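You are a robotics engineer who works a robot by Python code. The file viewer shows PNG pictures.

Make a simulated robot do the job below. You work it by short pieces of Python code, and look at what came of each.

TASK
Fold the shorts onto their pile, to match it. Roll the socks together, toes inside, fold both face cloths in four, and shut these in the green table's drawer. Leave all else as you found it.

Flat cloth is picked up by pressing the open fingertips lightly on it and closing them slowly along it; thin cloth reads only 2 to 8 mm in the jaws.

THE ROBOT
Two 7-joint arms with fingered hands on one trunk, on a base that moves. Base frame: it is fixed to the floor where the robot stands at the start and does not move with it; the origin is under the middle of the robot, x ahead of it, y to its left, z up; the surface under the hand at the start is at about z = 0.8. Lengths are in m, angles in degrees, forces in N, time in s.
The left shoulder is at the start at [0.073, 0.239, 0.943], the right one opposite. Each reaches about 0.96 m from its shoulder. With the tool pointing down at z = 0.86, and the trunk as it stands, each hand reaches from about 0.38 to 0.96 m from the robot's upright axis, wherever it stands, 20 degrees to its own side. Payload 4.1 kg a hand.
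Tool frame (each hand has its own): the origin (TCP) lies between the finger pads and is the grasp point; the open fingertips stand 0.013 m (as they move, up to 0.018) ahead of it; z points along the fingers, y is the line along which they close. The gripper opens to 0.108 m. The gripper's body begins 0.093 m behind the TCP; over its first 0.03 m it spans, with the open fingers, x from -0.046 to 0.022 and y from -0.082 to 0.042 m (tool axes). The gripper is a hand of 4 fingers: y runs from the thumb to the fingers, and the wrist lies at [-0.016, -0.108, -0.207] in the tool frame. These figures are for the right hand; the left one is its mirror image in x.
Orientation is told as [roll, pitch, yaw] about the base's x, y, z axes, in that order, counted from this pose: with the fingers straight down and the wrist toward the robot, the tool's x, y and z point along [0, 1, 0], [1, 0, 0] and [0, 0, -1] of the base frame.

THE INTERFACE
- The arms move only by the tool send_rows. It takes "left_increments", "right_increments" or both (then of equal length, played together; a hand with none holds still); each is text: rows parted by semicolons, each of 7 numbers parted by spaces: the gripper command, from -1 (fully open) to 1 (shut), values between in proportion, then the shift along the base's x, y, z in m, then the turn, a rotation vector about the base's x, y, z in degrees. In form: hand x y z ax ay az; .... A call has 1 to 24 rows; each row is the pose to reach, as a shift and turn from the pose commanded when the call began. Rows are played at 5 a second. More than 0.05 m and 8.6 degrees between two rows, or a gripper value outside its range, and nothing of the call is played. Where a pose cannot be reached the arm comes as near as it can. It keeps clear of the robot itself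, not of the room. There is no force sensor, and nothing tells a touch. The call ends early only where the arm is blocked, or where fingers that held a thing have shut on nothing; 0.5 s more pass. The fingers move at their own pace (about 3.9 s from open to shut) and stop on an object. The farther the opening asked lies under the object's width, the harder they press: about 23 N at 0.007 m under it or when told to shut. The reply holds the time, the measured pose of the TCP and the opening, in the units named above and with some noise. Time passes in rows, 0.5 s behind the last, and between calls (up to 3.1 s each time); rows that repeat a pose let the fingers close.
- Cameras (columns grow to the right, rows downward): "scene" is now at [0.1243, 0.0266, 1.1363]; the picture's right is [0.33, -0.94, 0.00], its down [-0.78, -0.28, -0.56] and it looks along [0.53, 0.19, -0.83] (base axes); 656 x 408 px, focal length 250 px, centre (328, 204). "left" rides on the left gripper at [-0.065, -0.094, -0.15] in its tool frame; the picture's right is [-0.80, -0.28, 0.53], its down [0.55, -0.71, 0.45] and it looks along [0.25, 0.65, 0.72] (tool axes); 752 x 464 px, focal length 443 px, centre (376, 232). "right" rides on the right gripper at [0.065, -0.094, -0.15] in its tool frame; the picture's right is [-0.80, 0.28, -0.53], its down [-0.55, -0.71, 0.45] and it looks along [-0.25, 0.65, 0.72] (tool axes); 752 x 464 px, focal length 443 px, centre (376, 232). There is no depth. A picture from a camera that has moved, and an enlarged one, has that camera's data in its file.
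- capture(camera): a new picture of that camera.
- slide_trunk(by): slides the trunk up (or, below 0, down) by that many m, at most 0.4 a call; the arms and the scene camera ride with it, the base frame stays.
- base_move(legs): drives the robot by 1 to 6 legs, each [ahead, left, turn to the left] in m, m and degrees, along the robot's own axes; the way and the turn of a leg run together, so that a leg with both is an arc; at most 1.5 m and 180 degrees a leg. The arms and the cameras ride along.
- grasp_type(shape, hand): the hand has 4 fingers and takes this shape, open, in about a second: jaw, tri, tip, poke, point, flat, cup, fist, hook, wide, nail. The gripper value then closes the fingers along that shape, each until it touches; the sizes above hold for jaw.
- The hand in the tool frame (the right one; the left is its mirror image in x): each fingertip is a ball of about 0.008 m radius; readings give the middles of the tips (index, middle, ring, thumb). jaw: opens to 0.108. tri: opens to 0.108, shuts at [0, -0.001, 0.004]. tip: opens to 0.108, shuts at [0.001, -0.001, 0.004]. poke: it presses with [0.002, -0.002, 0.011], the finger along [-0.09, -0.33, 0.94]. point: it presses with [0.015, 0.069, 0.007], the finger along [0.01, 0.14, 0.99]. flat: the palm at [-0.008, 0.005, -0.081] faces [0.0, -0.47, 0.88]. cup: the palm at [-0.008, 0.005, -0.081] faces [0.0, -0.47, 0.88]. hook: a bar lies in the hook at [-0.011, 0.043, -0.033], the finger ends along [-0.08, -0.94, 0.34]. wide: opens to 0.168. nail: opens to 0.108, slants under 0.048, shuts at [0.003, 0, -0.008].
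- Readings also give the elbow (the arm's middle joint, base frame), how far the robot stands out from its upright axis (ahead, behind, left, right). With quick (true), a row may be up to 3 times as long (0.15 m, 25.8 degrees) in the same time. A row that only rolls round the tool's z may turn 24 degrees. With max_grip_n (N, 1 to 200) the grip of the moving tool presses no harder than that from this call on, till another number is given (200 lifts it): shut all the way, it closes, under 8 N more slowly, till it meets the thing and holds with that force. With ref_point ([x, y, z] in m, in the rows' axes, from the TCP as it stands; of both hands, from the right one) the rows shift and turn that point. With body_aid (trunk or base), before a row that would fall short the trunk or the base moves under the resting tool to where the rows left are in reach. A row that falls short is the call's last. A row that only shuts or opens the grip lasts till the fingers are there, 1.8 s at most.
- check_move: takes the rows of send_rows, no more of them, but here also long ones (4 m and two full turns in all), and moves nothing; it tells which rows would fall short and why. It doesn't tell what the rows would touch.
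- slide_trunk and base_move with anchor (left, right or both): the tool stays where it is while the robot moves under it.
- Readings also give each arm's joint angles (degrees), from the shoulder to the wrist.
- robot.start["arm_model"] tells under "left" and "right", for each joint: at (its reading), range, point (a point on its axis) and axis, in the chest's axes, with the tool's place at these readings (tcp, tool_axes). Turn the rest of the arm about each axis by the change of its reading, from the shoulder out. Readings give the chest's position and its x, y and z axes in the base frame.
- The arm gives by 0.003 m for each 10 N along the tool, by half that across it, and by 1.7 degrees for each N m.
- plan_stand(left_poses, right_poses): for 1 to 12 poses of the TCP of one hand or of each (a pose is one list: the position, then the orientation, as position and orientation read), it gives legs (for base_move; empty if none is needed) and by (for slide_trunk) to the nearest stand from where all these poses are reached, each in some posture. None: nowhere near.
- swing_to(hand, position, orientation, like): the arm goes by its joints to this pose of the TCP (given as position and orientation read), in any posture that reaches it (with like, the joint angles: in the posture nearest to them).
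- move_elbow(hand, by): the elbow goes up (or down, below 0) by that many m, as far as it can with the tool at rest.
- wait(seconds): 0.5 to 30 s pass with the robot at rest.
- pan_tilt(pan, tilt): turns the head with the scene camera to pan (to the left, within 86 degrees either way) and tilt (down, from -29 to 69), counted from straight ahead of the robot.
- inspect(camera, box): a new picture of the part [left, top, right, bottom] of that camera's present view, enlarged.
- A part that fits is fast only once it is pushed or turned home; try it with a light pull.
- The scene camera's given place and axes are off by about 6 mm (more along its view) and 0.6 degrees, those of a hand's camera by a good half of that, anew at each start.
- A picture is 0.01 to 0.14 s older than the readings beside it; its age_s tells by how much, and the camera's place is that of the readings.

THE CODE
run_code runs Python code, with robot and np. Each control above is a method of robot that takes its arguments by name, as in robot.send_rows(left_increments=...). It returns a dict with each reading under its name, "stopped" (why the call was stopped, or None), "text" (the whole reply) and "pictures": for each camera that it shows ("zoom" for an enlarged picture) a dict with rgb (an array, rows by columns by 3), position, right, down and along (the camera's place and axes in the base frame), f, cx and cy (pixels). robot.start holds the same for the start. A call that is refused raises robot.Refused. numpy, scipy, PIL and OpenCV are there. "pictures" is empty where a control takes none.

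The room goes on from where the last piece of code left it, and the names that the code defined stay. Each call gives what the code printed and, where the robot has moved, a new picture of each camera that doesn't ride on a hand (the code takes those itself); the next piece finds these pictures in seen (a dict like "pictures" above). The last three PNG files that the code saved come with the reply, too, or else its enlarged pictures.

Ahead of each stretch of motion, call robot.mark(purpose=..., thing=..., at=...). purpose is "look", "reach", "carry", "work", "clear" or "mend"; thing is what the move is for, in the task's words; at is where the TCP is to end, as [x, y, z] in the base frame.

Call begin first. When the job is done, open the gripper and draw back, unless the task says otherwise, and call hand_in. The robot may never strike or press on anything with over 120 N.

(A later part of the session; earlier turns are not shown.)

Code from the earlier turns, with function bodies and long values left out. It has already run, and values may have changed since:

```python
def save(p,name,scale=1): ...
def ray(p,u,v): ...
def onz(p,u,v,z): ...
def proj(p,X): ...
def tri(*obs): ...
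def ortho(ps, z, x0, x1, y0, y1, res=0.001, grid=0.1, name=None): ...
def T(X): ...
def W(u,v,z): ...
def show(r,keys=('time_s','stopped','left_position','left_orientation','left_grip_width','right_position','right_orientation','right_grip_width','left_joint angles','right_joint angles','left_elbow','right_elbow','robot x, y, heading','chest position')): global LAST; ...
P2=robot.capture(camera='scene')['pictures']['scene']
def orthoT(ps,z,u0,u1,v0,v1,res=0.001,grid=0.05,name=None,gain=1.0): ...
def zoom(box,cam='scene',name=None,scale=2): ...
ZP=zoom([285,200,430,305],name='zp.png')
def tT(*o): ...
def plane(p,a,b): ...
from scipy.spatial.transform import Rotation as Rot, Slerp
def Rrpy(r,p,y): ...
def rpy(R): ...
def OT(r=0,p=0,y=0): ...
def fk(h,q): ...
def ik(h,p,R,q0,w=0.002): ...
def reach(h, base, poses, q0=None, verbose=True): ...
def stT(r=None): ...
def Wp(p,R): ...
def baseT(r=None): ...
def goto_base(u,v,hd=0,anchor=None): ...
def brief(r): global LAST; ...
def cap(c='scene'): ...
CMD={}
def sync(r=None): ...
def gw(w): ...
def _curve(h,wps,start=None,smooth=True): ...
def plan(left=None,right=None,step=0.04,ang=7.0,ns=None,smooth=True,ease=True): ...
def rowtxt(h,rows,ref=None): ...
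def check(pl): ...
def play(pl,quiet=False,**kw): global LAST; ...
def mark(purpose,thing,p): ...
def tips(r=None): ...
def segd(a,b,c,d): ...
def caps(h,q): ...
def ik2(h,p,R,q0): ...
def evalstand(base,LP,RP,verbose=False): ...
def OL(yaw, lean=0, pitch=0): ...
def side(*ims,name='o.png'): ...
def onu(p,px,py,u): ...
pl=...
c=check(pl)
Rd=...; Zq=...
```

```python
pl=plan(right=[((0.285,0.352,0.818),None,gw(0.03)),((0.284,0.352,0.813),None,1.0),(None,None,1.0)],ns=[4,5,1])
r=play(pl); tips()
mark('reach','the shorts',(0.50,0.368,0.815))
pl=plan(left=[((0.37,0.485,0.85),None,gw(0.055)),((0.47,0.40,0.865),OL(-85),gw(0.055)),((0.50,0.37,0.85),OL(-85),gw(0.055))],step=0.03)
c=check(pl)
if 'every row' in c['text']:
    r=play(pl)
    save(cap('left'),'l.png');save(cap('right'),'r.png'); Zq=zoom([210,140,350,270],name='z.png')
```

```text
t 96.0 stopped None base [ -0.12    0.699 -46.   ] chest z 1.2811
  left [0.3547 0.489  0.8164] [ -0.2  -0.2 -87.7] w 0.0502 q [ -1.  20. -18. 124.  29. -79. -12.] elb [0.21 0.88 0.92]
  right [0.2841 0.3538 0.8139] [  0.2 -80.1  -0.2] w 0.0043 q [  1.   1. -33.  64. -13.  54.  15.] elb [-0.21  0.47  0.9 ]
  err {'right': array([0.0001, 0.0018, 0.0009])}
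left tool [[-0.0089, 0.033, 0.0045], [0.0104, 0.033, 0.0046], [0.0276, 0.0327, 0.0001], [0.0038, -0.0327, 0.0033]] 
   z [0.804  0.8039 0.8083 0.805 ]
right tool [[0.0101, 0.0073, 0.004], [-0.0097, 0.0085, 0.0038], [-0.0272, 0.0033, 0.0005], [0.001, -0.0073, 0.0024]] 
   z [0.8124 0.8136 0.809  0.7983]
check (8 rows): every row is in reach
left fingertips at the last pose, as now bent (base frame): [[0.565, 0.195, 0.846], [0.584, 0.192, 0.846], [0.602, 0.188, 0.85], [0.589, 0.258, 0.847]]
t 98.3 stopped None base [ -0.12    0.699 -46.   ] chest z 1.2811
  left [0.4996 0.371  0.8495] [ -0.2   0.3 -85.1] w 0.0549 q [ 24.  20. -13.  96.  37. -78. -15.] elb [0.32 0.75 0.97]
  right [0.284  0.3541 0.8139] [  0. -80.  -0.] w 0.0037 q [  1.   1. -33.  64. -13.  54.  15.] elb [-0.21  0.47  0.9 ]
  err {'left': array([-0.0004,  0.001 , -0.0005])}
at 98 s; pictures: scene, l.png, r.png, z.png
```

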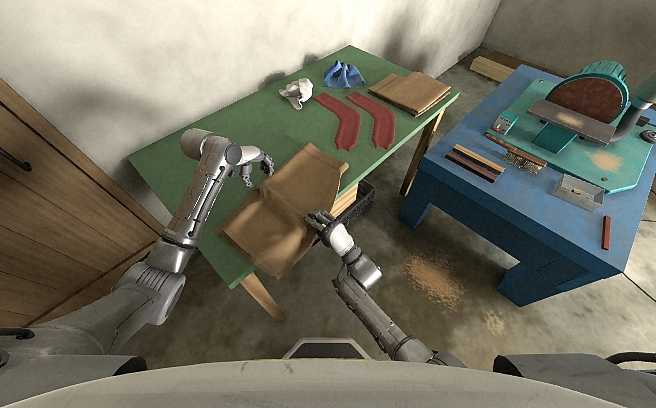

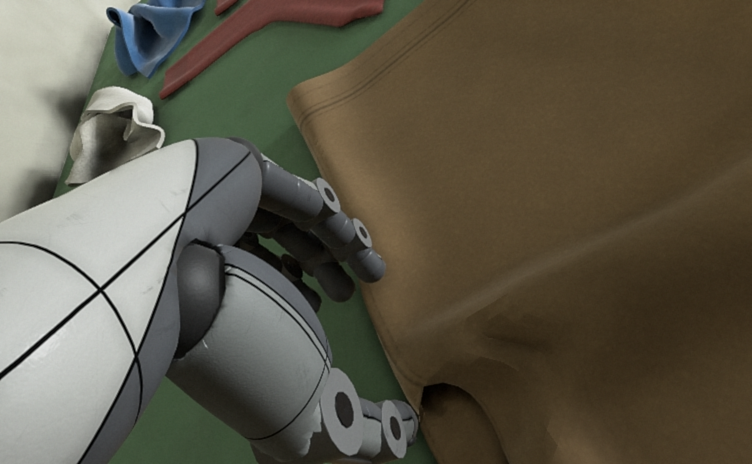

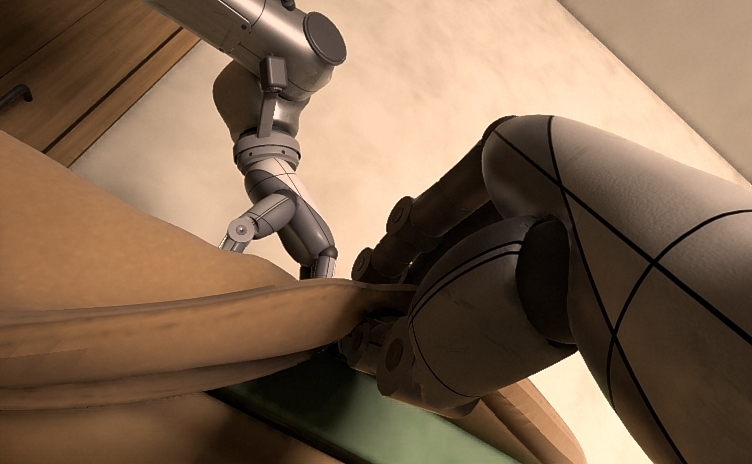

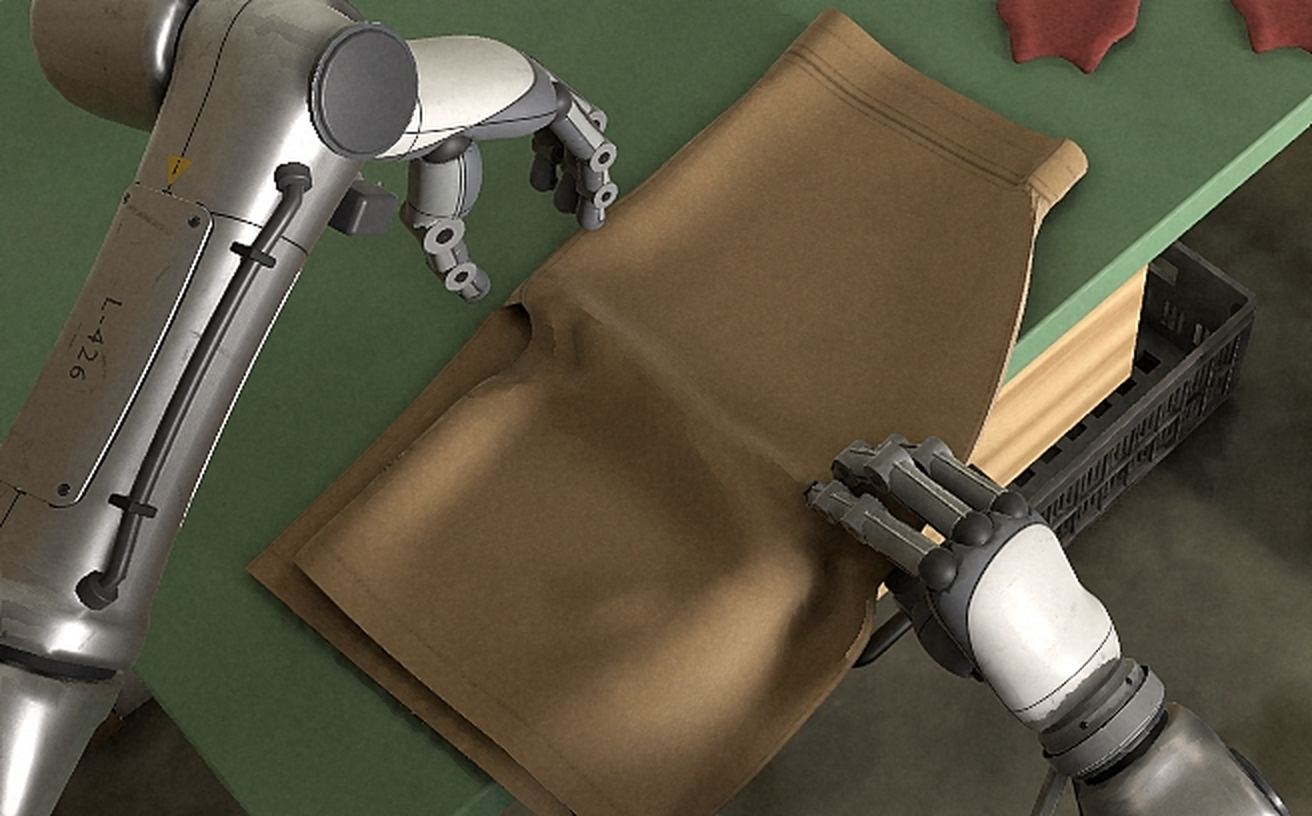

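```python
Le=cap('left')
print('crotch',T(onz(Le,424,388,0.812)),'lower leg edge',T(onz(Le,437,455,0.805)),'top leg edge',T(onz(Le,495,440,0.812)),'crease',T(onz(Le,380,340,0.812)))
pl=plan(left=[((0.497,0.37,0.8135),OL(-85,0,-3))],step=0.01)
r=play(pl); tips()
pl=plan(left=[((0.497,0.37,0.8135),None,gw(0.03)),((0.497,0.37,0.8135),None,1.0),(None,None,1.0)],ns=[3,4,1])
r=play(pl); tips()
save(cap('left'),'l.png'); Zq=zoom([210,140,350,270],name='z.png')
```

```text
crotch [0.5036 0.3908 0.812 ] lower leg edge [0.5094 0.417  0.805 ] top leg edge [0.4807 0.421  0.812 ] crease [0.5193 0.3594 0.812 ]
t 99.6 stopped None base [ -0.12    0.699 -46.   ] chest z 1.2812
  left [0.4968 0.371  0.8155] [  0.2  -3.  -85.2] w 0.0549 q [ 21.  19. -13.  94.  37. -70. -18.] elb [0.3  0.76 0.95]
  right [0.2839 0.3539 0.8139] [  0.  -80.1  -0. ] w 0.0037 q [  1.   1. -33.  64. -13.  54.  15.] elb [-0.21  0.47  0.9 ]
  err {'left': array([-0.0002,  0.001 ,  0.002 ])}
left tool [[-0.0092, 0.0346, 0.0045], [0.0112, 0.034, 0.0038], [0.0279, 0.0367, -0.0004], [0.0034, -0.036, 0.0036]] 
   z [0.8048 0.8055 0.8099 0.802 ]
right tool [[0.0092, 0.0091, 0.0041], [-0.0099, 0.0083, 0.0044], [-0.026, 0.0037, 0.0008], [0.001, -0.0073, 0.0024]] 
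   z [0.8142 0.8133 0.8094 0.7983]
t 102.0 stopped None base [ -0.12    0.699 -46.   ] chest z 1.2811
  left [0.4965 0.3702 0.816 ] [  0.1  -3.3 -85.2] w 0.0118 q [ 21.  19. -13.  94.  37. -70. -18.] elb [0.3  0.76 0.95]
  right [0.2839 0.3539 0.8138] [  0.1 -80.1  -0.1] w 0.0037 q [  1.   1. -33.  64. -13.  54.  15.] elb [-0.21  0.47  0.9 ]
  err {'left': array([-0.0005,  0.0002,  0.0025])}
left tool [[-0.0078, 0.0132, 0.0037], [0.0095, 0.0136, 0.0037], [0.0281, 0.0091, -0.0003], [-0.002, -0.0029, -0.0008]] 
   z [0.8051 0.8051 0.8089 0.8086]
right tool [[0.0092, 0.0091, 0.0041], [-0.01, 0.009, 0.0043], [-0.026, 0.0037, 0.0008], [0.001, -0.0073, 0.0024]] 
   z [0.8141 0.8139 0.8093 0.7982]
at 102 s; pictures: scene, l.png, z.png
```

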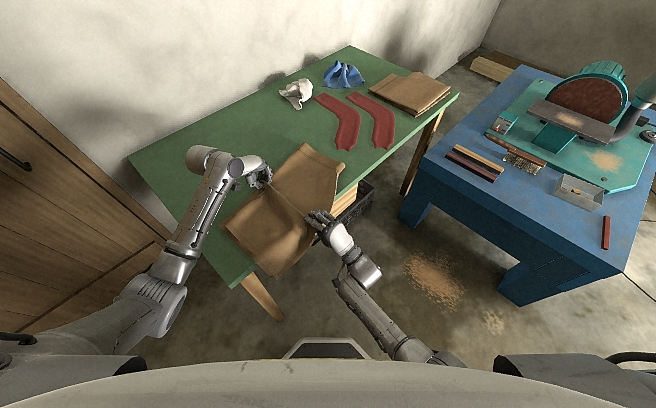

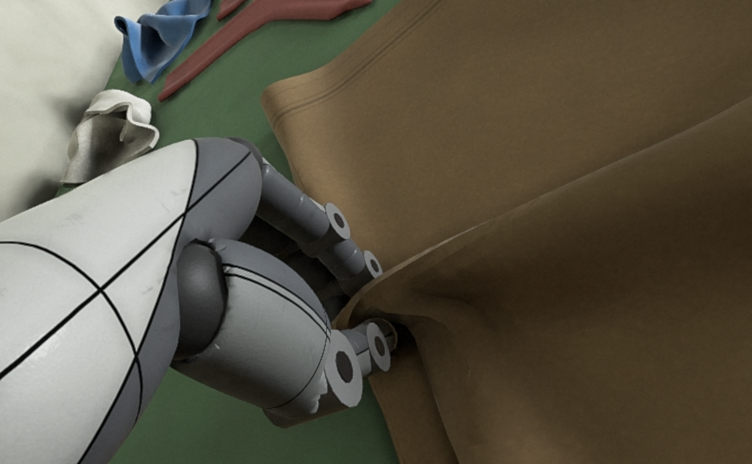

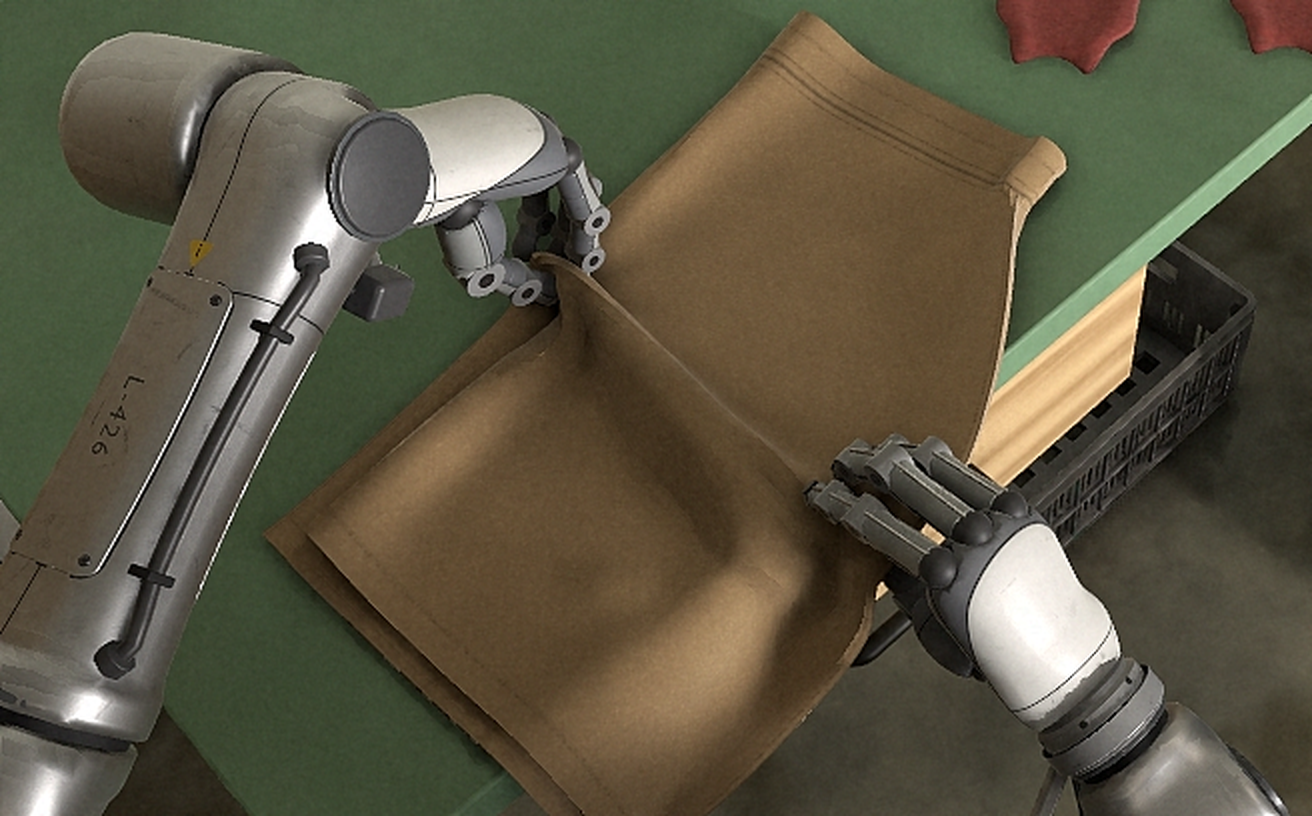

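```python
mark('carry','the shorts',(0.497,0.37,0.88))
pl=plan(left=[((0.499,0.37,0.88),OL(-85))],right=[((0.283,0.352,0.897),)],step=0.015)
c=check(pl)
if 'every row' in c['text']:
    r=play(pl); save(cap('right'),'r.png'); Zq=zoom([190,110,370,280],name='z.png')
res=[]
for yaw,pit in ((45,-60),(60,-60),(60,-75),(75,-70)):
    LP=[((0.60,-0.344,1.10),OL(0)),((0.47,-0.344,0.97),OL(0)),((0.335,-0.344,0.85),OL(0,0,-15))];RP=[((p[0],-0.558,p[2]+0.02),OL(yaw,0,pit)) for p,R in LP]
    for b in [(0,0,-30),(-0.07,0,-30),(0,0,-40),(0.04,0,-35),(0,0,-20)]:
        for cz in (1.25,1.35,1.45):
            res.append((evalstand(b+(cz,),LP,RP),yaw,pit,b,cz))
for x in res:
    if x[0][0]<0.01: print([float(a) for a in x[0]],x[1:])
```

```text
check (6 rows): every row is in reach
left fingertips at the last pose, as now bent (base frame): [[0.569, 0.215, 0.876], [0.587, 0.211, 0.876], [0.605, 0.212, 0.88], [0.578, 0.229, 0.881]]
right fingertips at the last pose, as now bent (base frame): [[0.374, 0.274, 0.905], [0.369, 0.255, 0.906], [0.361, 0.24, 0.901], [0.367, 0.267, 0.891]]
t 104.4 stopped None base [ -0.12    0.699 -46.   ] chest z 1.2815
  left [0.4985 0.371  0.8797] [ -0.1  -0.3 -85. ] w 0.0074 q [ 25.  21. -12. 100.  37. -81. -13.] elb [0.32 0.75 0.97]
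  right [0.2832 0.3537 0.8978] [  0.1 -80.   -0.2] w 0.0 q [ -3.   3. -34.  84. -18.  40.  21.] elb [-0.24  0.48  0.9 ]
  err {'left': array([-0.0005,  0.001 , -0.0003]), 'right': array([0.0002, 0.0017, 0.0008])}
[0.0, 0.117, 1.0] (45, -60, (0, 0, -30), 1.25)
[0.0, 0.064, 2.0] (45, -60, (0, 0, -30), 1.35)
[0.0, 0.084, 1.0] (45, -60, (0.04, 0, -35), 1.25)
[0.0, 0.089, 1.0] (45, -60, (0.04, 0, -35), 1.35)
[0.0, 0.095, 1.0] (45, -60, (0, 0, -20), 1.25)
[0.0, 0.074, 7.0] (45, -60, (0, 0, -20), 1.35)
[0.0, 0.066, 1.0] (60, -60, (0, 0, -20), 1.25)
[0.007, 0.093, -5.0] (60, -75, (0, 0, -20), 1.25)
at 105 s; pictures: scene, r.png, z.png
```

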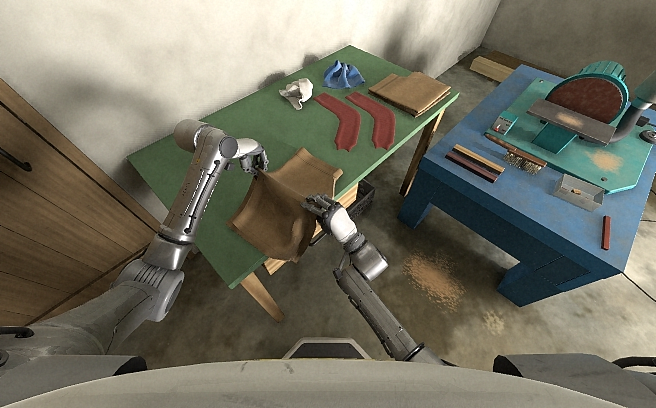

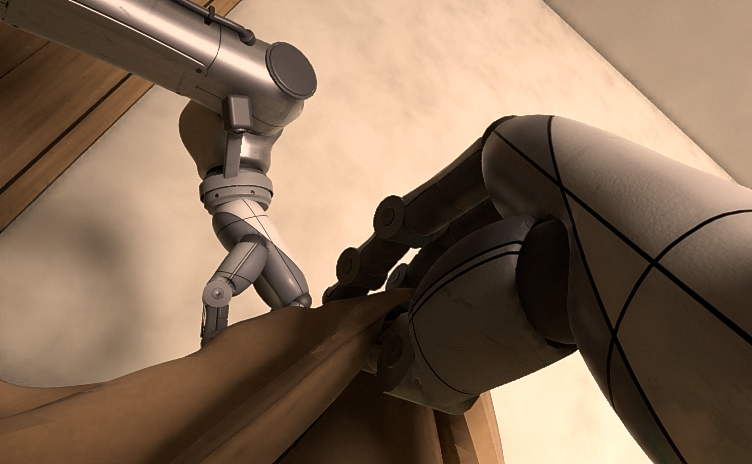

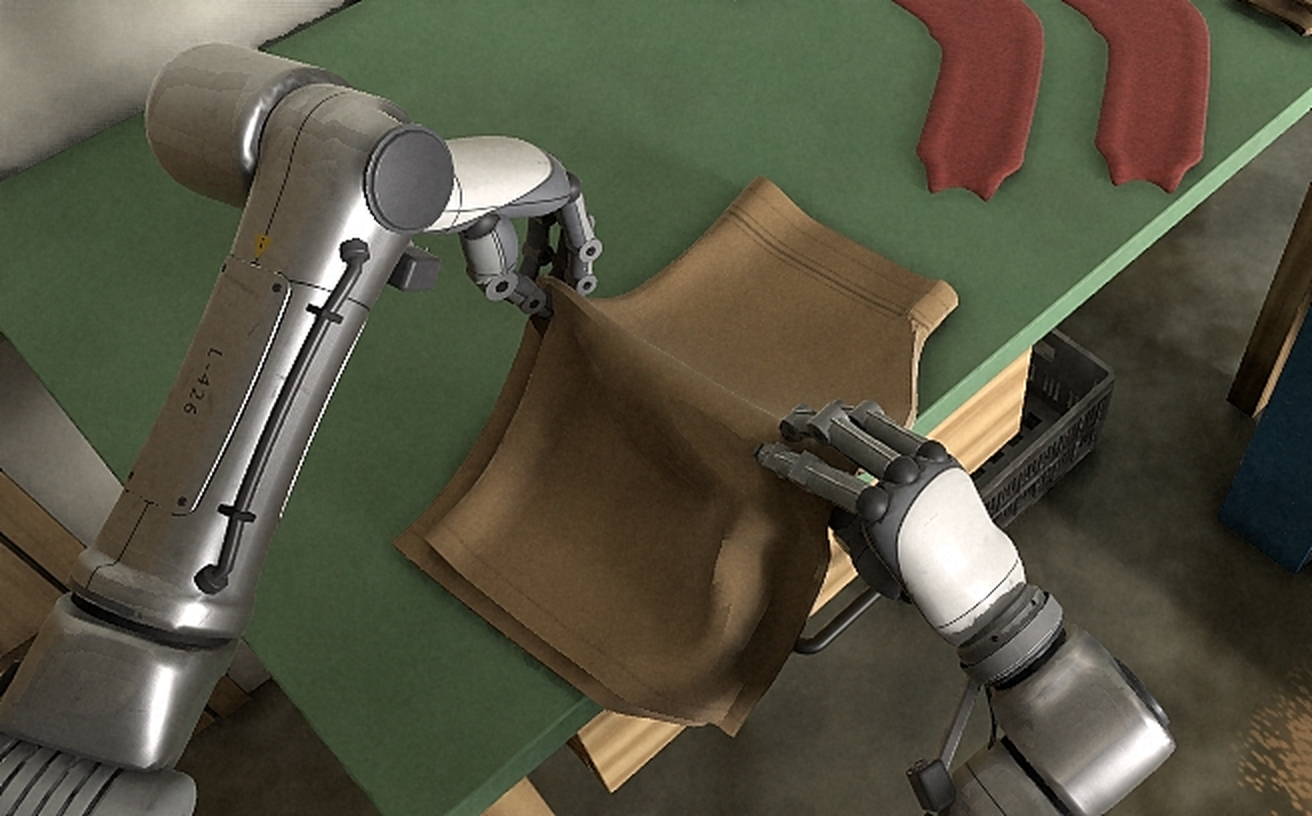

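```python
tips(); print(LAST['text'][:300])
zoom([280,220,480,420],cam='right',name='z.png',scale=1.5); zoom([280,180,340,235],name='z2.png');
```

```text
left tool [[-0.0091, 0.0119, 0.0034], [0.0106, 0.0121, 0.0038], [0.0273, 0.0069, -0.0007], [-0.0021, -0.0029, -0.0002]] 
   z [0.8684 0.8679 0.8724 0.8719]
right tool [[0.0135, 0.0055, 0.0032], [-0.0089, 0.0086, 0.0045], [-0.0265, 0.0013, 0.0008], [0.001, -0.0073, 0.0024]] 
   z [0.8947 0.8975 0.8909 0.8822]
time_s: 104.4
left_position: [0.5787, 0.2263, 0.8797]
left_orientation: [-0.1, -0.3, -100.3]
left_grip_width: 0.0074
left_shape: jaw
left_fingertips: [[-0.0091, 0.0119, 0.0034], [0.0106, 0.0121, 0.0038], [0.0273, 0.0069, -0.0007], [-0.0021, -0.0029, -0.0002]]
left_joint angles: [25.0, 20.7, -11.9, 9
at 106 s; pictures: z.png, z2.png
```

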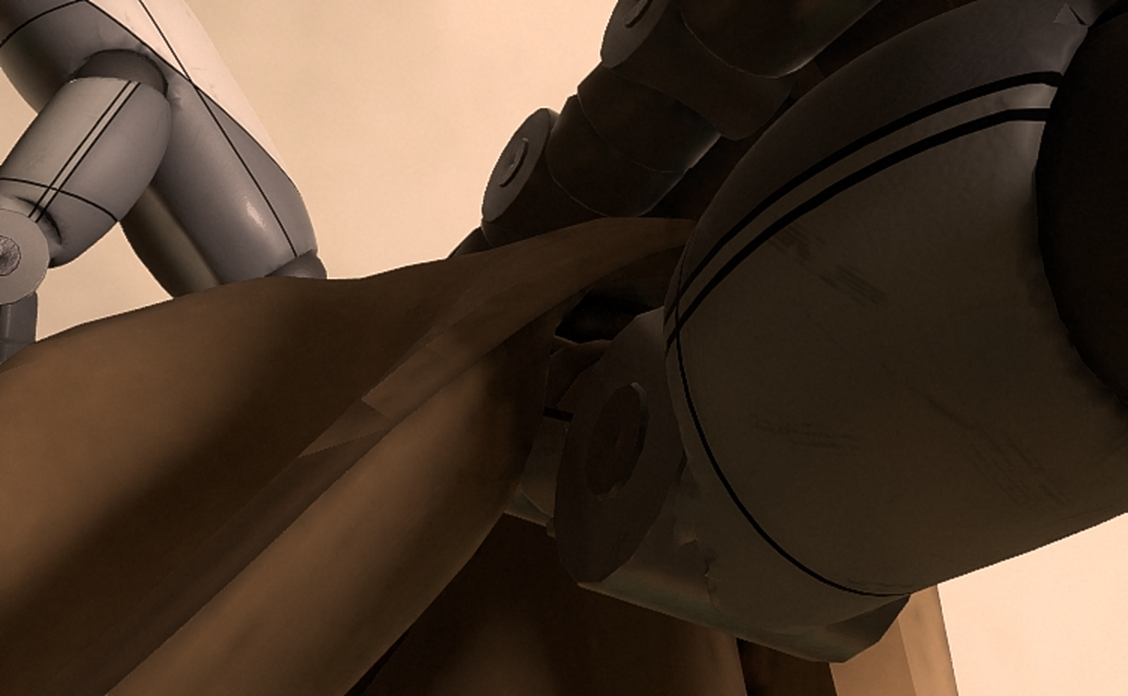

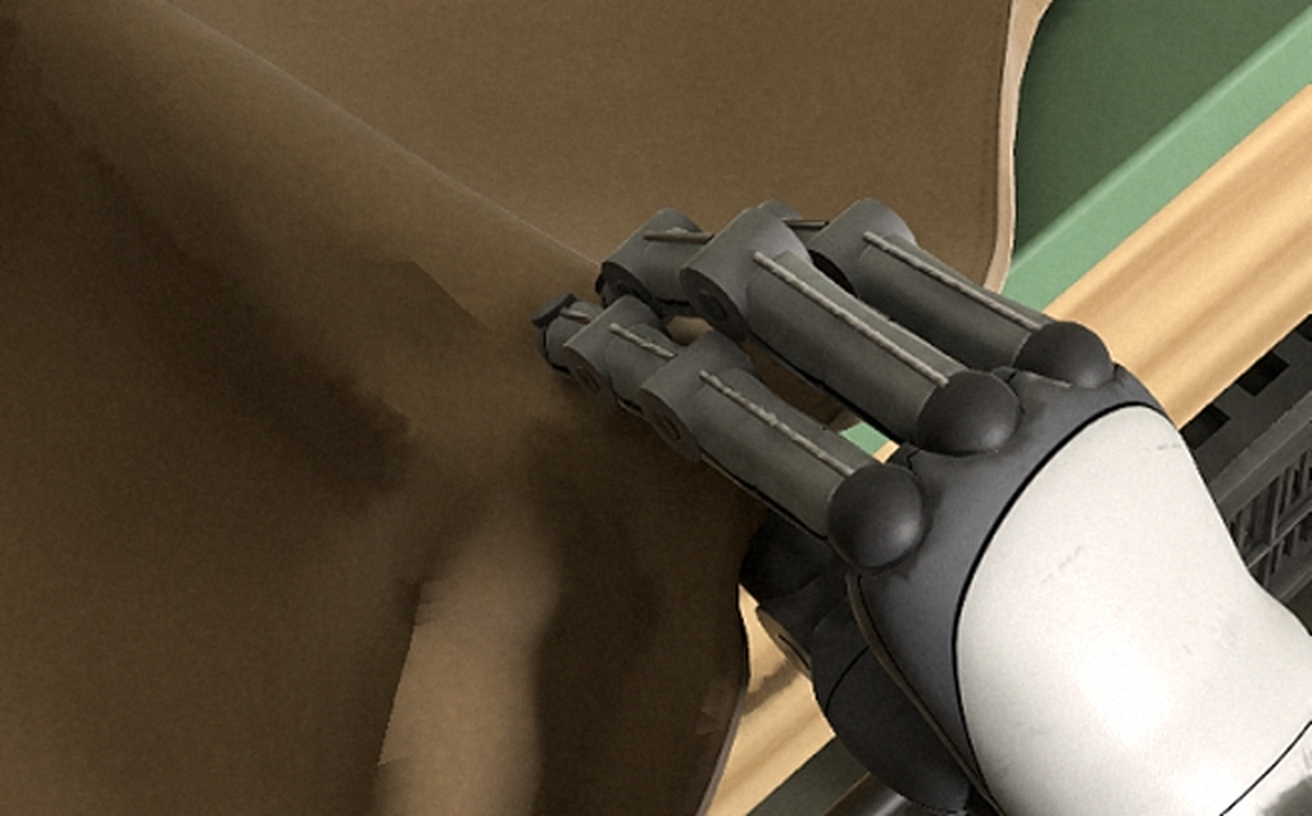

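```python
P8=cap()
print('sander housing top',tT((P8,612,63),(P2,640,220)), 'switch box',T(onz(P8,503,122,0.56)), 'disc table', T(onz(P8,530,110,0.68)),T(onz(P8,610,143,0.68)))
BP=(0.0,0.0,-23.0)
LP=[((0.60,-0.344,1.10),OL(0)),((0.47,-0.344,0.97),OL(0)),((0.335,-0.344,0.85),OL(0,0,-15))]
RP=[((0.60,-0.558,1.12),OL(48,0,-62)),((0.47,-0.558,0.99),OL(58,0,-62)),((0.335,-0.558,0.87),OL(68,0,-62))]
print(evalstand(BP+(1.33,),LP,RP,True))
def rebase(p,R,bfrom,bto):
    # pose that, seen from stand bto, is what (p,R) is from stand bfrom
    Rz=Rot.from_euler('z',bto[2]-bfrom[2],degrees=True).as_matrix()
    return Rz@(np.array(p)-[bfrom[0],bfrom[1],0])+[bto[0],bto[1],0],Rz@R
b0=baseT()
Lf=rebase((0.58,-0.344,1.12),OL(0),BP,b0);Rf=rebase((0.58,-0.558,1.138),OL(48,0,-62),BP,b0)
print(Lf[0],rpy(Lf[1]),Rf[0],rpy(Rf[1]))
```

```text
sander housing top (array([-0.1335, -1.2917,  0.8447]), [array([-8.2,  1.8]), array([12.8,  0.2])]) switch box [ 0.0839 -0.9755  0.56  ] disc table [ 0.007  -0.9666  0.68  ] [-0.3549 -0.9603  0.68  ]
left [ 0.6  -0.34  1.1 ] [  79.   16.  -73.   87.   44. -101.  105.] e 0.000 elbow [0.52 0.01 1.28]
right [ 0.6  -0.56  1.12] [ 48.  30.  18.  46. 110. -89. -79.] e 0.000 elbow [ 0.2  -0.51  1.15]
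left [ 0.47 -0.34  0.97] [  63.    5.  -79.   93.   29. -108.  116.] e 0.000 elbow [ 0.46 -0.    1.16]
right [ 0.47 -0.56  0.99] [  39.   32.   21.   37.  111. -108.  -92.] e 0.000 elbow [ 0.15 -0.52  1.11]
left [ 0.34 -0.34  0.85] [  45.  -11.  -96.   78.    3. -113.  124.] e 0.000 elbow [ 0.33 -0.03  1.06]
right [ 0.34 -0.56  0.87] [  33.   41.  -18.   24.  138. -114. -115.] e 0.031 elbow [ 0.1  -0.54  1.11]
(np.float64(0.031), np.float64(0.092), -1)
[0.2791 0.1557 1.12  ] [  0.   0. -23.] [ 0.1954 -0.0413  1.138 ] [ -0. -62.  25.]
at 106 s; pictures: none, as the robot has not moved
```

```python
res=[]
for yaw,pit in ((40,-55),(50,-55),(50,-45),(60,-45)):
    LP=[((0.58,-0.344,1.10),OL(0)),((0.47,-0.344,0.97),OL(0)),((0.335,-0.344,0.85),OL(0,0,-15))];RP=[((p[0],-0.558,p[2]+0.02),OL(yaw,0,pit)) for p,R in LP]
    for b in [(0,-0.02,-30),(-0.05,-0.02,-30),(0,-0.02,-22),(-0.05,-0.02,-22),(-0.05,-0.02,-15)]:
        for cz in (1.25,1.3,1.35):
            res.append((evalstand(b+(cz,),LP,RP),yaw,pit,b,cz))
res=[x for x in res if x[0][0]<0.003]; res.sort(key=lambda x:-x[0][2])
for x in res[:20]: print([float(a) for a in x[0]],x[1:])
```

```text
[0.0, 0.078, 10.0] (40, -55, (-0.05, -0.02, -22), 1.35)
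[0.0, 0.088, 10.0] (40, -55, (-0.05, -0.02, -15), 1.35)
[0.0, 0.078, 10.0] (50, -55, (-0.05, -0.02, -22), 1.35)
[0.0, 0.088, 10.0] (50, -55, (-0.05, -0.02, -15), 1.35)
[0.0, 0.078, 10.0] (50, -45, (-0.05, -0.02, -22), 1.35)
[0.0, 0.088, 10.0] (50, -45, (-0.05, -0.02, -15), 1.35)
[0.0, 0.088, 9.0] (60, -45, (-0.05, -0.02, -15), 1.35)
[0.0, 0.107, 6.0] (40, -55, (-0.05, -0.02, -15), 1.3)
[0.0, 0.094, 6.0] (50, -55, (-0.05, -0.02, -15), 1.3)
[0.0, 0.107, 6.0] (50, -45, (-0.05, -0.02, -15), 1.3)
[0.0, 0.107, 6.0] (60, -45, (-0.05, -0.02, -15), 1.3)
[0.0, 0.087, 5.0] (40, -55, (-0.05, -0.02, -30), 1.35)
[0.0, 0.069, 4.0] (40, -55, (0, -0.02, -22), 1.35)
[0.0, 0.069, 4.0] (50, -55, (0, -0.02, -22), 1.35)
[0.0, 0.069, 4.0] (50, -45, (0, -0.02, -22), 1.35)
[0.0, 0.069, 4.0] (60, -45, (0, -0.02, -22), 1.35)
[0.0, 0.1, 3.0] (40, -55, (-0.05, -0.02, -22), 1.3)
[0.0, 0.1, 3.0] (50, -55, (-0.05, -0.02, -22), 1.3)
[0.0, 0.1, 3.0] (50, -45, (-0.05, -0.02, -22), 1.3)
[0.0, 0.09, 2.0] (40, -55, (-0.05, -0.02, -15), 1.25)
at 106 s; pictures: none, as the robot has not moved
```

```python
BP=(-0.05,-0.005,-17.0)
mark('carry','the shorts',(0.53,-0.344,1.12))
r=robot.slide_trunk(by=0.06); brief(r); sync()
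b0=baseT()
Lf=rebase((0.53,-0.344,1.12),OL(0),BP,b0);Rf=rebase((0.53,-0.558,1.138),OL(50,0,-55),BP,b0)
def pairpath(L0,R0,L1,R1,fr,zs):
    # rigid turn of the pair about its middle
    m0=(L0[0]+R0[0])/2;m1=(L1[0]+R1[0])/2;d0=R0[0]-L0[0];d1=R1[0]-L1[0]
    a0=np.arctan2(d0[1],d0[0]);a1=np.arctan2(d1[1],d1[0]);da=(a1-a0+np.pi)%(2*np.pi)-np.pi
    sl=[Slerp([0,1],Rot.from_matrix([A[1],B[1]])) for A,B in ((L0,L1),(R0,R1))]
    Ls=[];Rs=[]
    for s,zf in zip(fr,zs):
        m=m0+(m1-m0)*s;m[2]=m0[2]+(m1[2]-m0[2])*zf;a=a0+da*s;l=np.hypot(*d0[:2])*(1-s)+np.hypot(*d1[:2])*s
        d=np.array([l*np.cos(a),l*np.sin(a),d0[2]+(d1[2]-d0[2])*s])
        Ls.append((m-d/2,sl[0](s).as_matrix()));Rs.append((m+d/2,sl[1](s).as_matrix()))
    return Ls,Rs
Ls,Rs=pairpath(CMD['left'],CMD['right'],Lf,Rf,[0.03,0.15,0.35,0.55,0.78,1],[0.45,0.85,1,1,1,1])
pl=plan(left=Ls,right=Rs,step=0.03,ang=5)
c=check(pl)
if 'every row' in c['text']:
    r=play(pl); save(cap(),'s.png',2)
```

```text
t 106.8 stopped None base [ -0.12    0.699 -46.   ] chest z 1.3413
  left [0.4992 0.371  0.9392] [ -0.2  -0.3 -85. ] w 0.0074 q [ 25.  21. -12. 100.  37. -81. -13.] elb [0.32 0.75 1.03]
  right [0.2832 0.3533 0.9574] [  0.2 -80.   -0.3] w 0.0 q [ -3.   3. -33.  84. -19.  40.  22.] elb [-0.24  0.48  0.96]
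check (19 rows): every row is in reach
left fingertips at the last pose, as now bent (base frame): [[0.249, 0.044, 1.117], [0.263, 0.056, 1.117], [0.27, 0.074, 1.121], [0.243, 0.059, 1.121]]
right fingertips at the last pose, as now bent (base frame): [[0.106, -0.088, 1.143], [0.106, -0.104, 1.143], [0.101, -0.121, 1.138], [0.095, -0.094, 1.132]]
t 111.1 stopped None base [ -0.12    0.699 -46.   ] chest z 1.341
  left [0.221  0.1175 1.1207] [  0.4  -0.3 -29.1] w 0.0068 q [  77.    5.  -66.   84.   36. -106.   99.] elb [0.31 0.48 1.26]
  right [ 0.1178 -0.0684  1.137 ] [  0.1 -55.5  21.4] w 0.0 q [ 43.  58. -49.  51.  -4.  72.  71.] elb [-0.28  0.12  1.21]
  err {'left': array([-0.0015, -0.0038,  0.0007]), 'right': array([-0.0009, -0.0026, -0.001 ])}
at 111 s; pictures: scene, s.png
```

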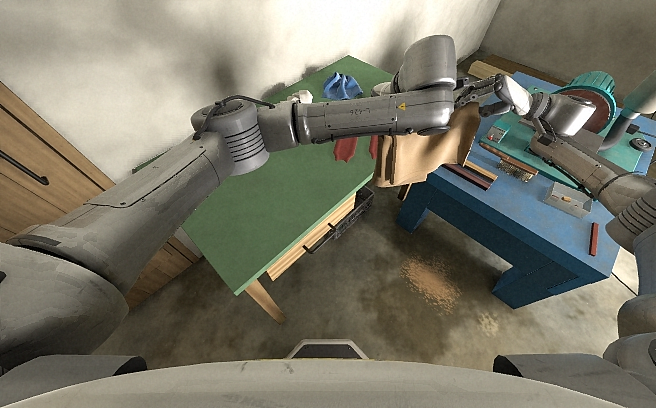

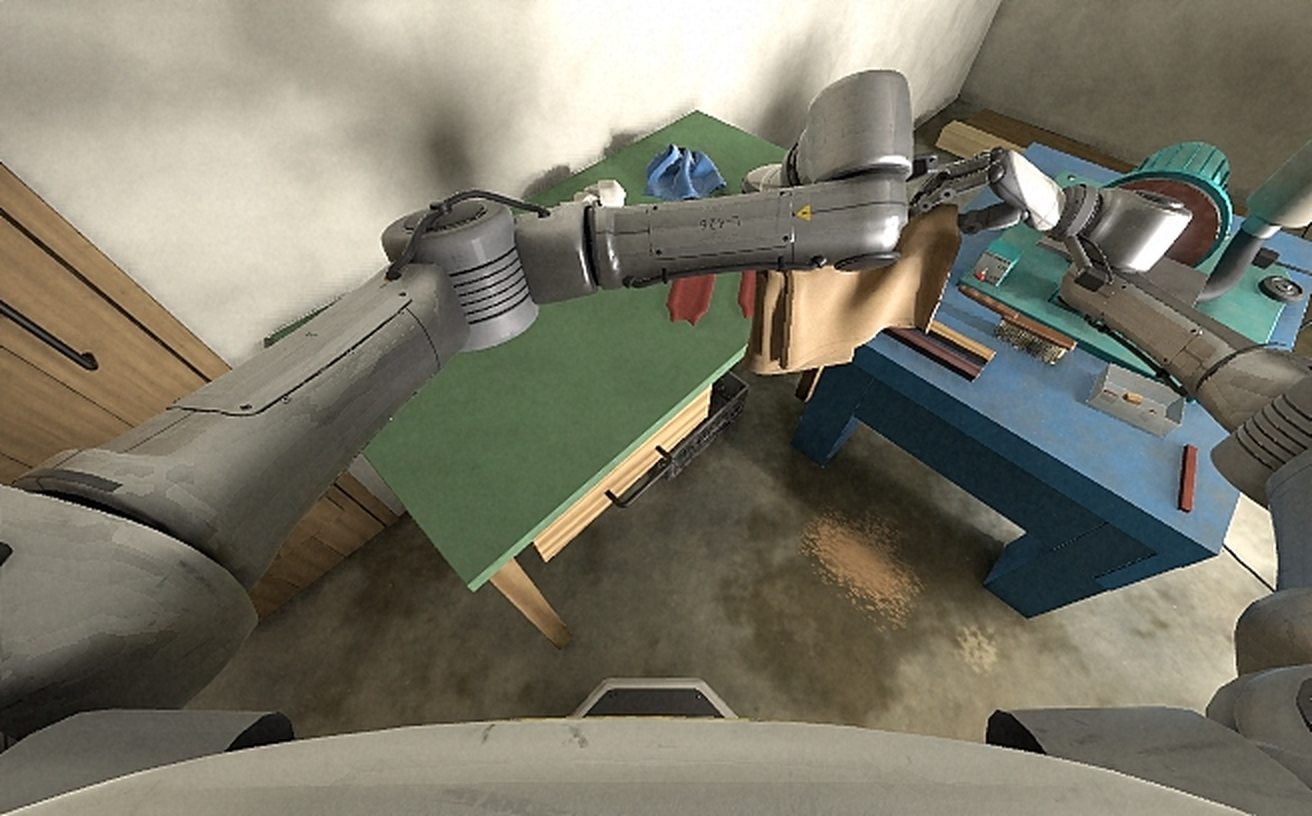

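```python
r=goto_base(*BP); brief(r); sync()
r=robot.pan_tilt(pan=-28,tilt=55); brief(r); sync()
P9=cap(); save(P9,'s.png',2); L9=cap('left'); R9=cap('right'); save(L9,'l.png');save(R9,'r.png')
```

```text
t 117.4 stopped None base [ -0.056   0.003 -17.8  ] chest z 1.341
  left [ 0.5165 -0.3494  1.121 ] [ 0.3 -0.  -0.8] w 0.0068 q [  77.    5.  -66.   84.   37. -106.   99.] elb [0.42 0.01 1.26]
  right [ 0.5137 -0.5626  1.1379] [  0.  -55.3  49.7] w 0.0 q [ 43.  58. -49.  51.  -4.  72.  71.] elb [ 0.08 -0.59  1.21]
t 118.8 stopped None base [ -0.056   0.003 -17.8  ] chest z 1.341
  left [ 0.5168 -0.3498  1.1206] [ 0.3 -0.  -0.8] w 0.0068 q [  77.    5.  -66.   84.   37. -106.   99.] elb [0.42 0.01 1.26]
  right [ 0.514  -0.5621  1.1376] [ -0.1 -55.3  49.6] w 0.0 q [ 42.  58. -49.  51.  -4.  72.  71.] elb [ 0.07 -0.59  1.21]
at 119 s; pictures: scene, s.png, l.png, r.png
```

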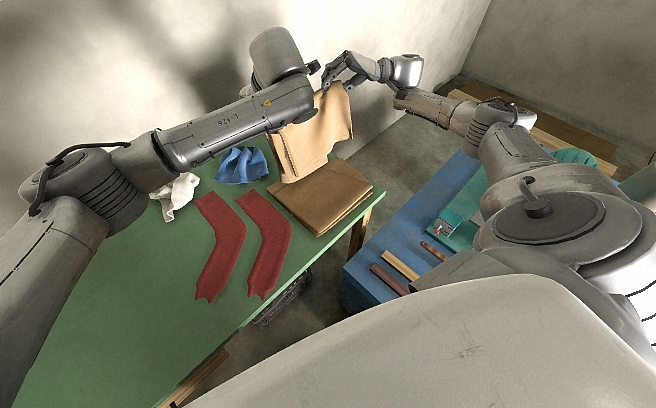

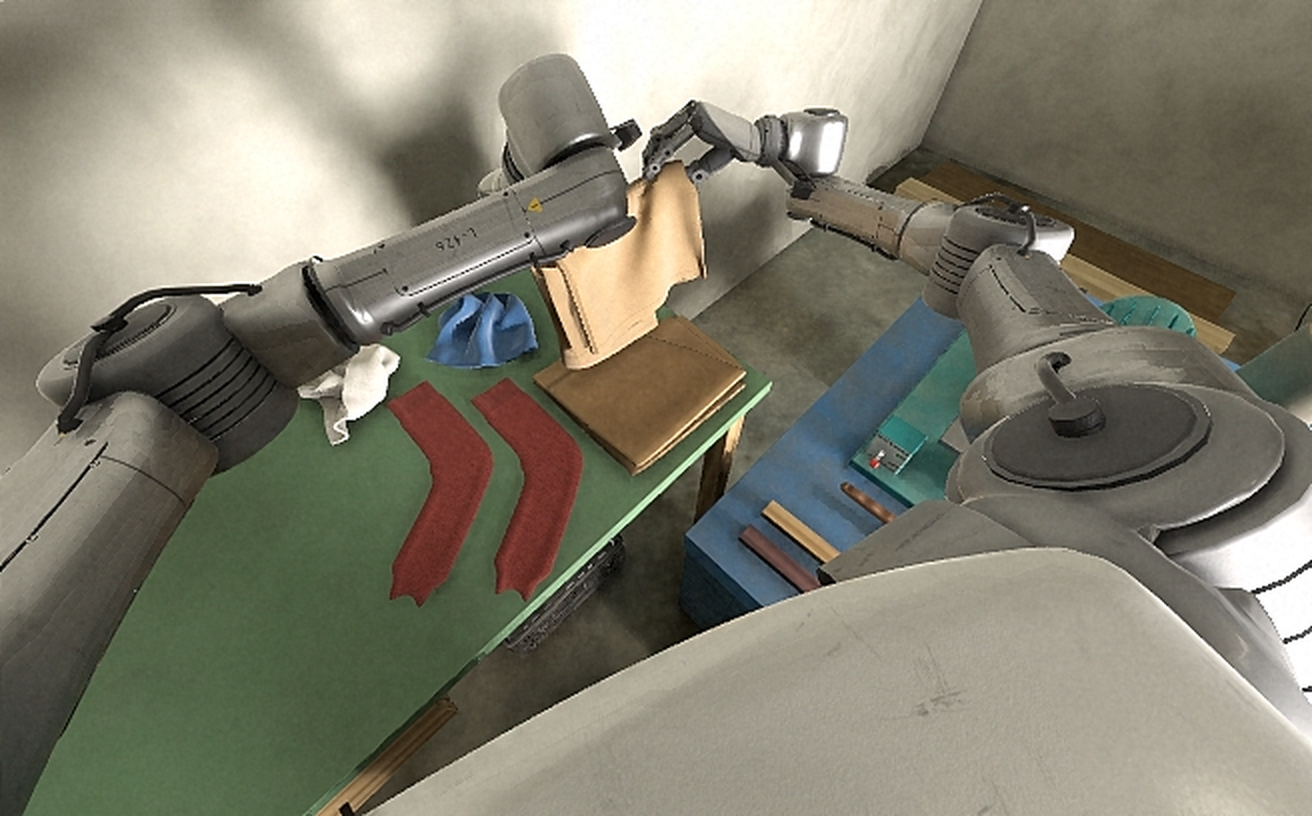

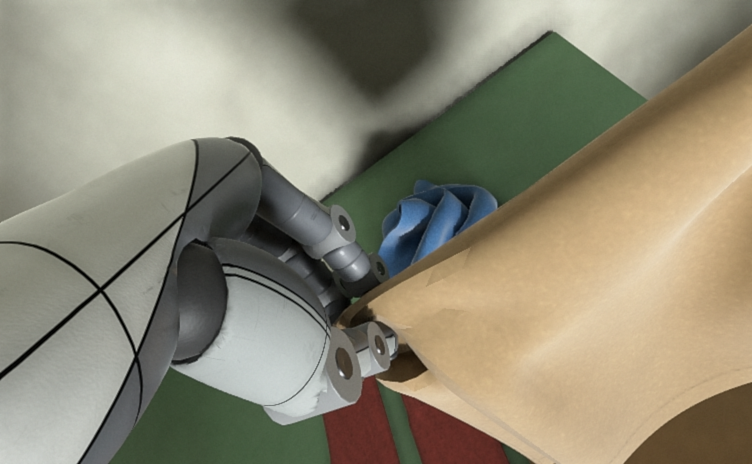

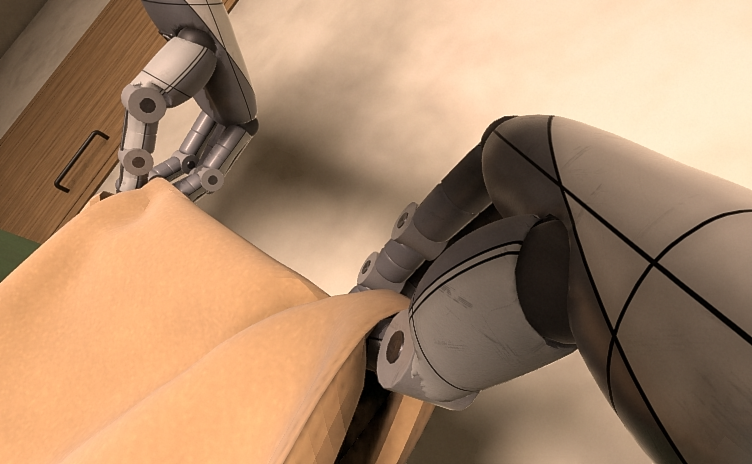

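```python
Z9=zoom([250,65,400,245],name='z.png')
Z9b=zoom([255,140,395,245],name='z2.png')
side(orthoT(Z9b,0.82,0.25,0.7,-0.7,-0.25,res=0.0007),orthoT(ZP,0.82,0.25,0.7,-0.7,-0.25,res=0.0007))
```

```text
at 119 s; pictures: z.png, z2.png, o.png
```

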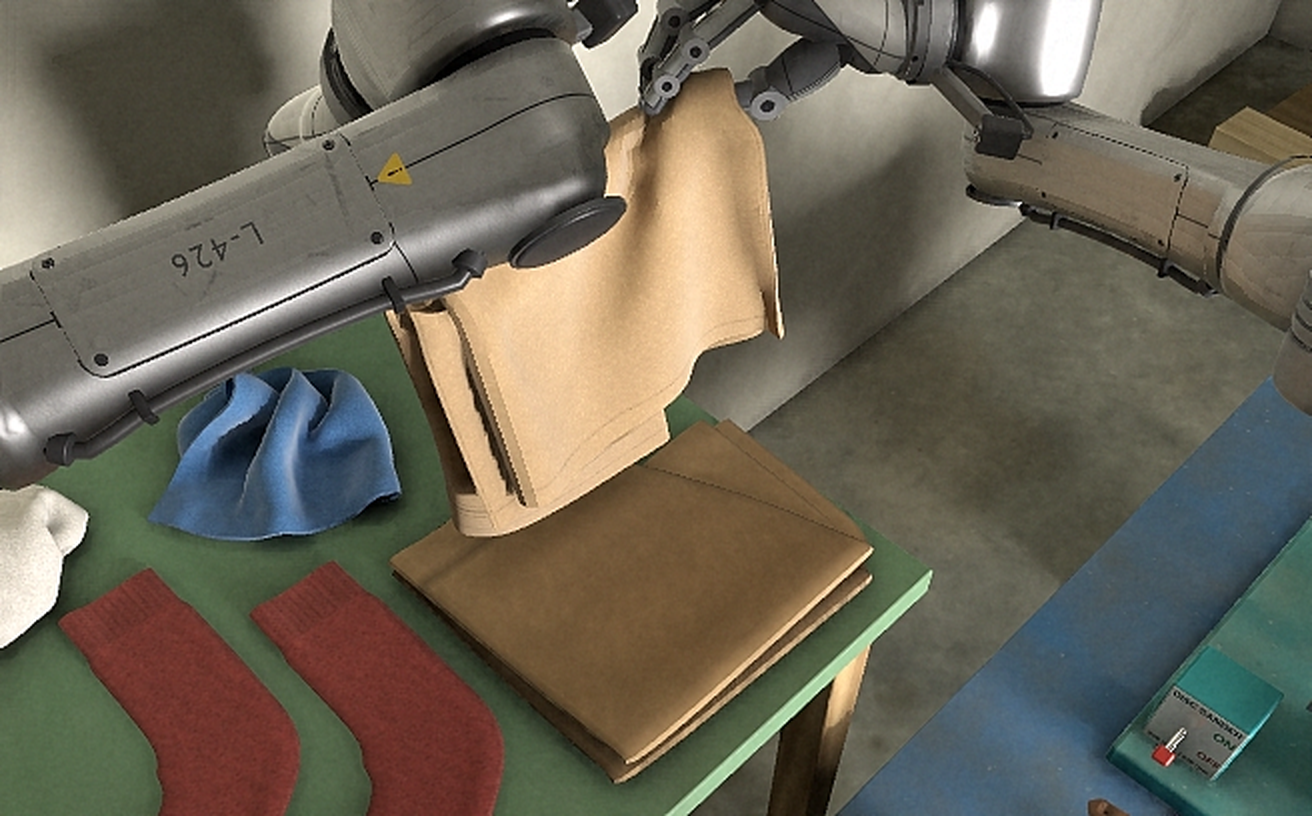

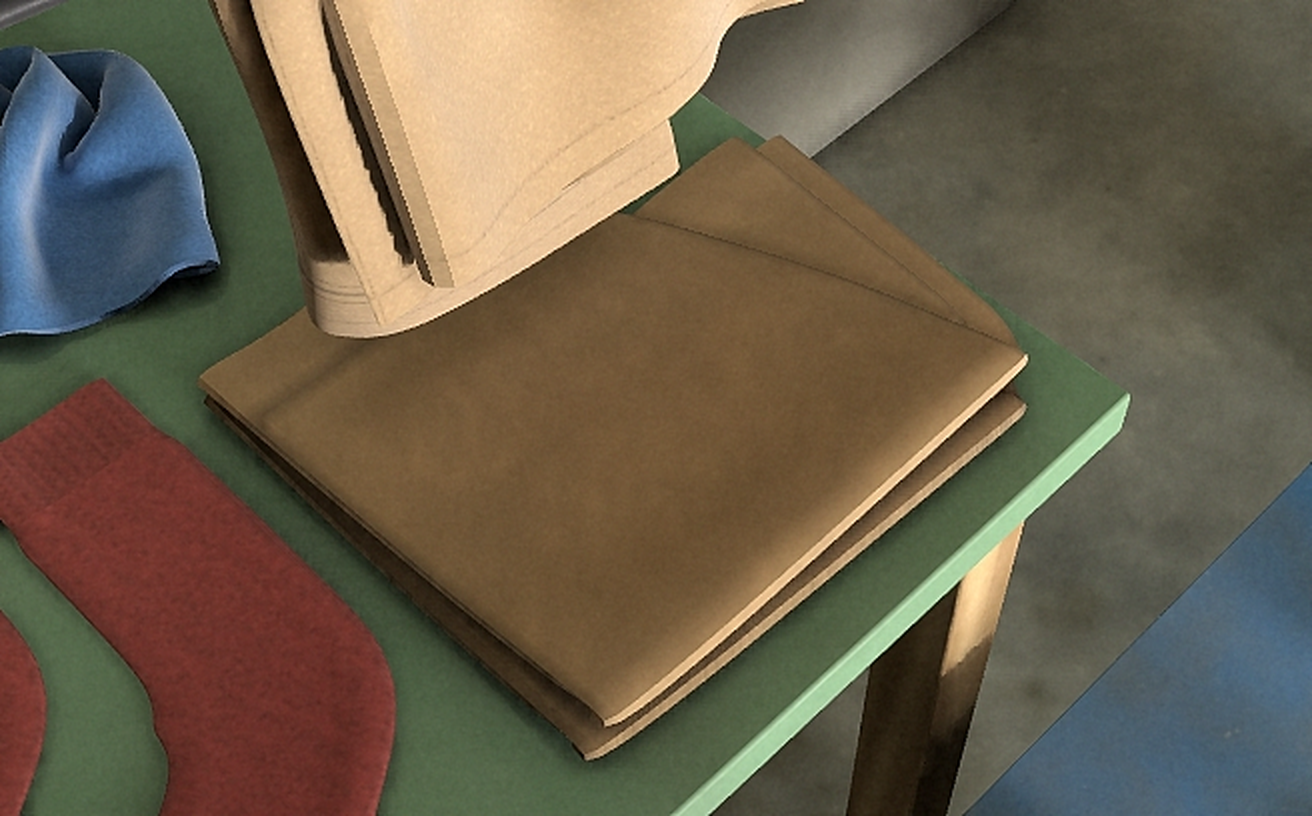

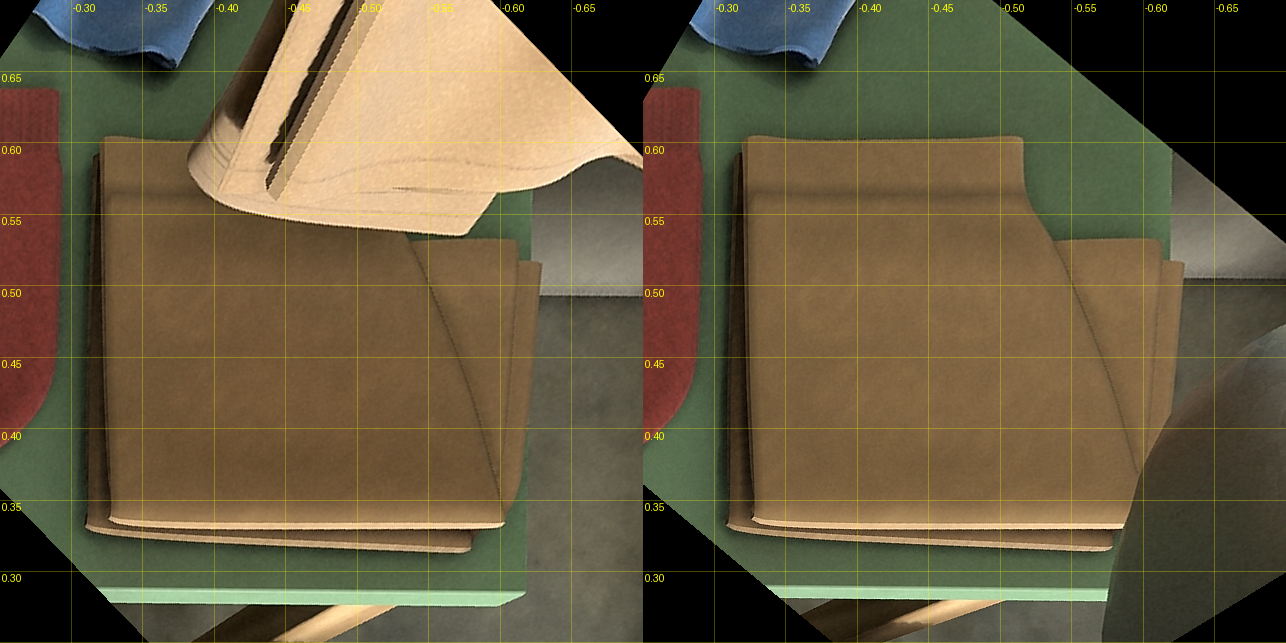

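```python
mark('carry','the shorts',(0.35,-0.343,0.85))
vl,vr=-0.343,-0.556
wp=[(0.58,1.12),(0.612,1.105),(0.60,1.075),(0.555,1.01),(0.50,0.955)]
pl=plan(left=[((u,vl,z),OL(0)) for u,z in wp],right=[((u,vr,z+0.008),OL(48,0,-55)) for u,z in wp],step=0.018)
c=check(pl)
if 'every row' in c['text']:
    r=play(pl); Z9=zoom([240,85,400,245],name='z.png'); save(cap('left'),'l.png'); save(cap('right'),'r.png')
```

```text
check (17 rows): right hand would fall short: row 6, 7, 8, 9, 10, 11, 12, 13 (row 6: joint 3 at its end (1 is at the shoulder); short by 0.009 m and 0.0 degrees; another posture of the arm reaches the last pose; with body_aid the robot looks for a place from which the rows are in reach)
left fingertips at the last pose, as now bent (base frame): [[0.4, -0.473, 0.951], [0.406, -0.454, 0.951], [0.405, -0.436, 0.955], [0.389, -0.461, 0.955]]
right fingertips at the last pose, as now bent (base frame): [[0.341, -0.657, 0.969], [0.348, -0.67, 0.968], [0.351, -0.688, 0.964], [0.333, -0.666, 0.957]]
at 119 s; pictures: scene
```

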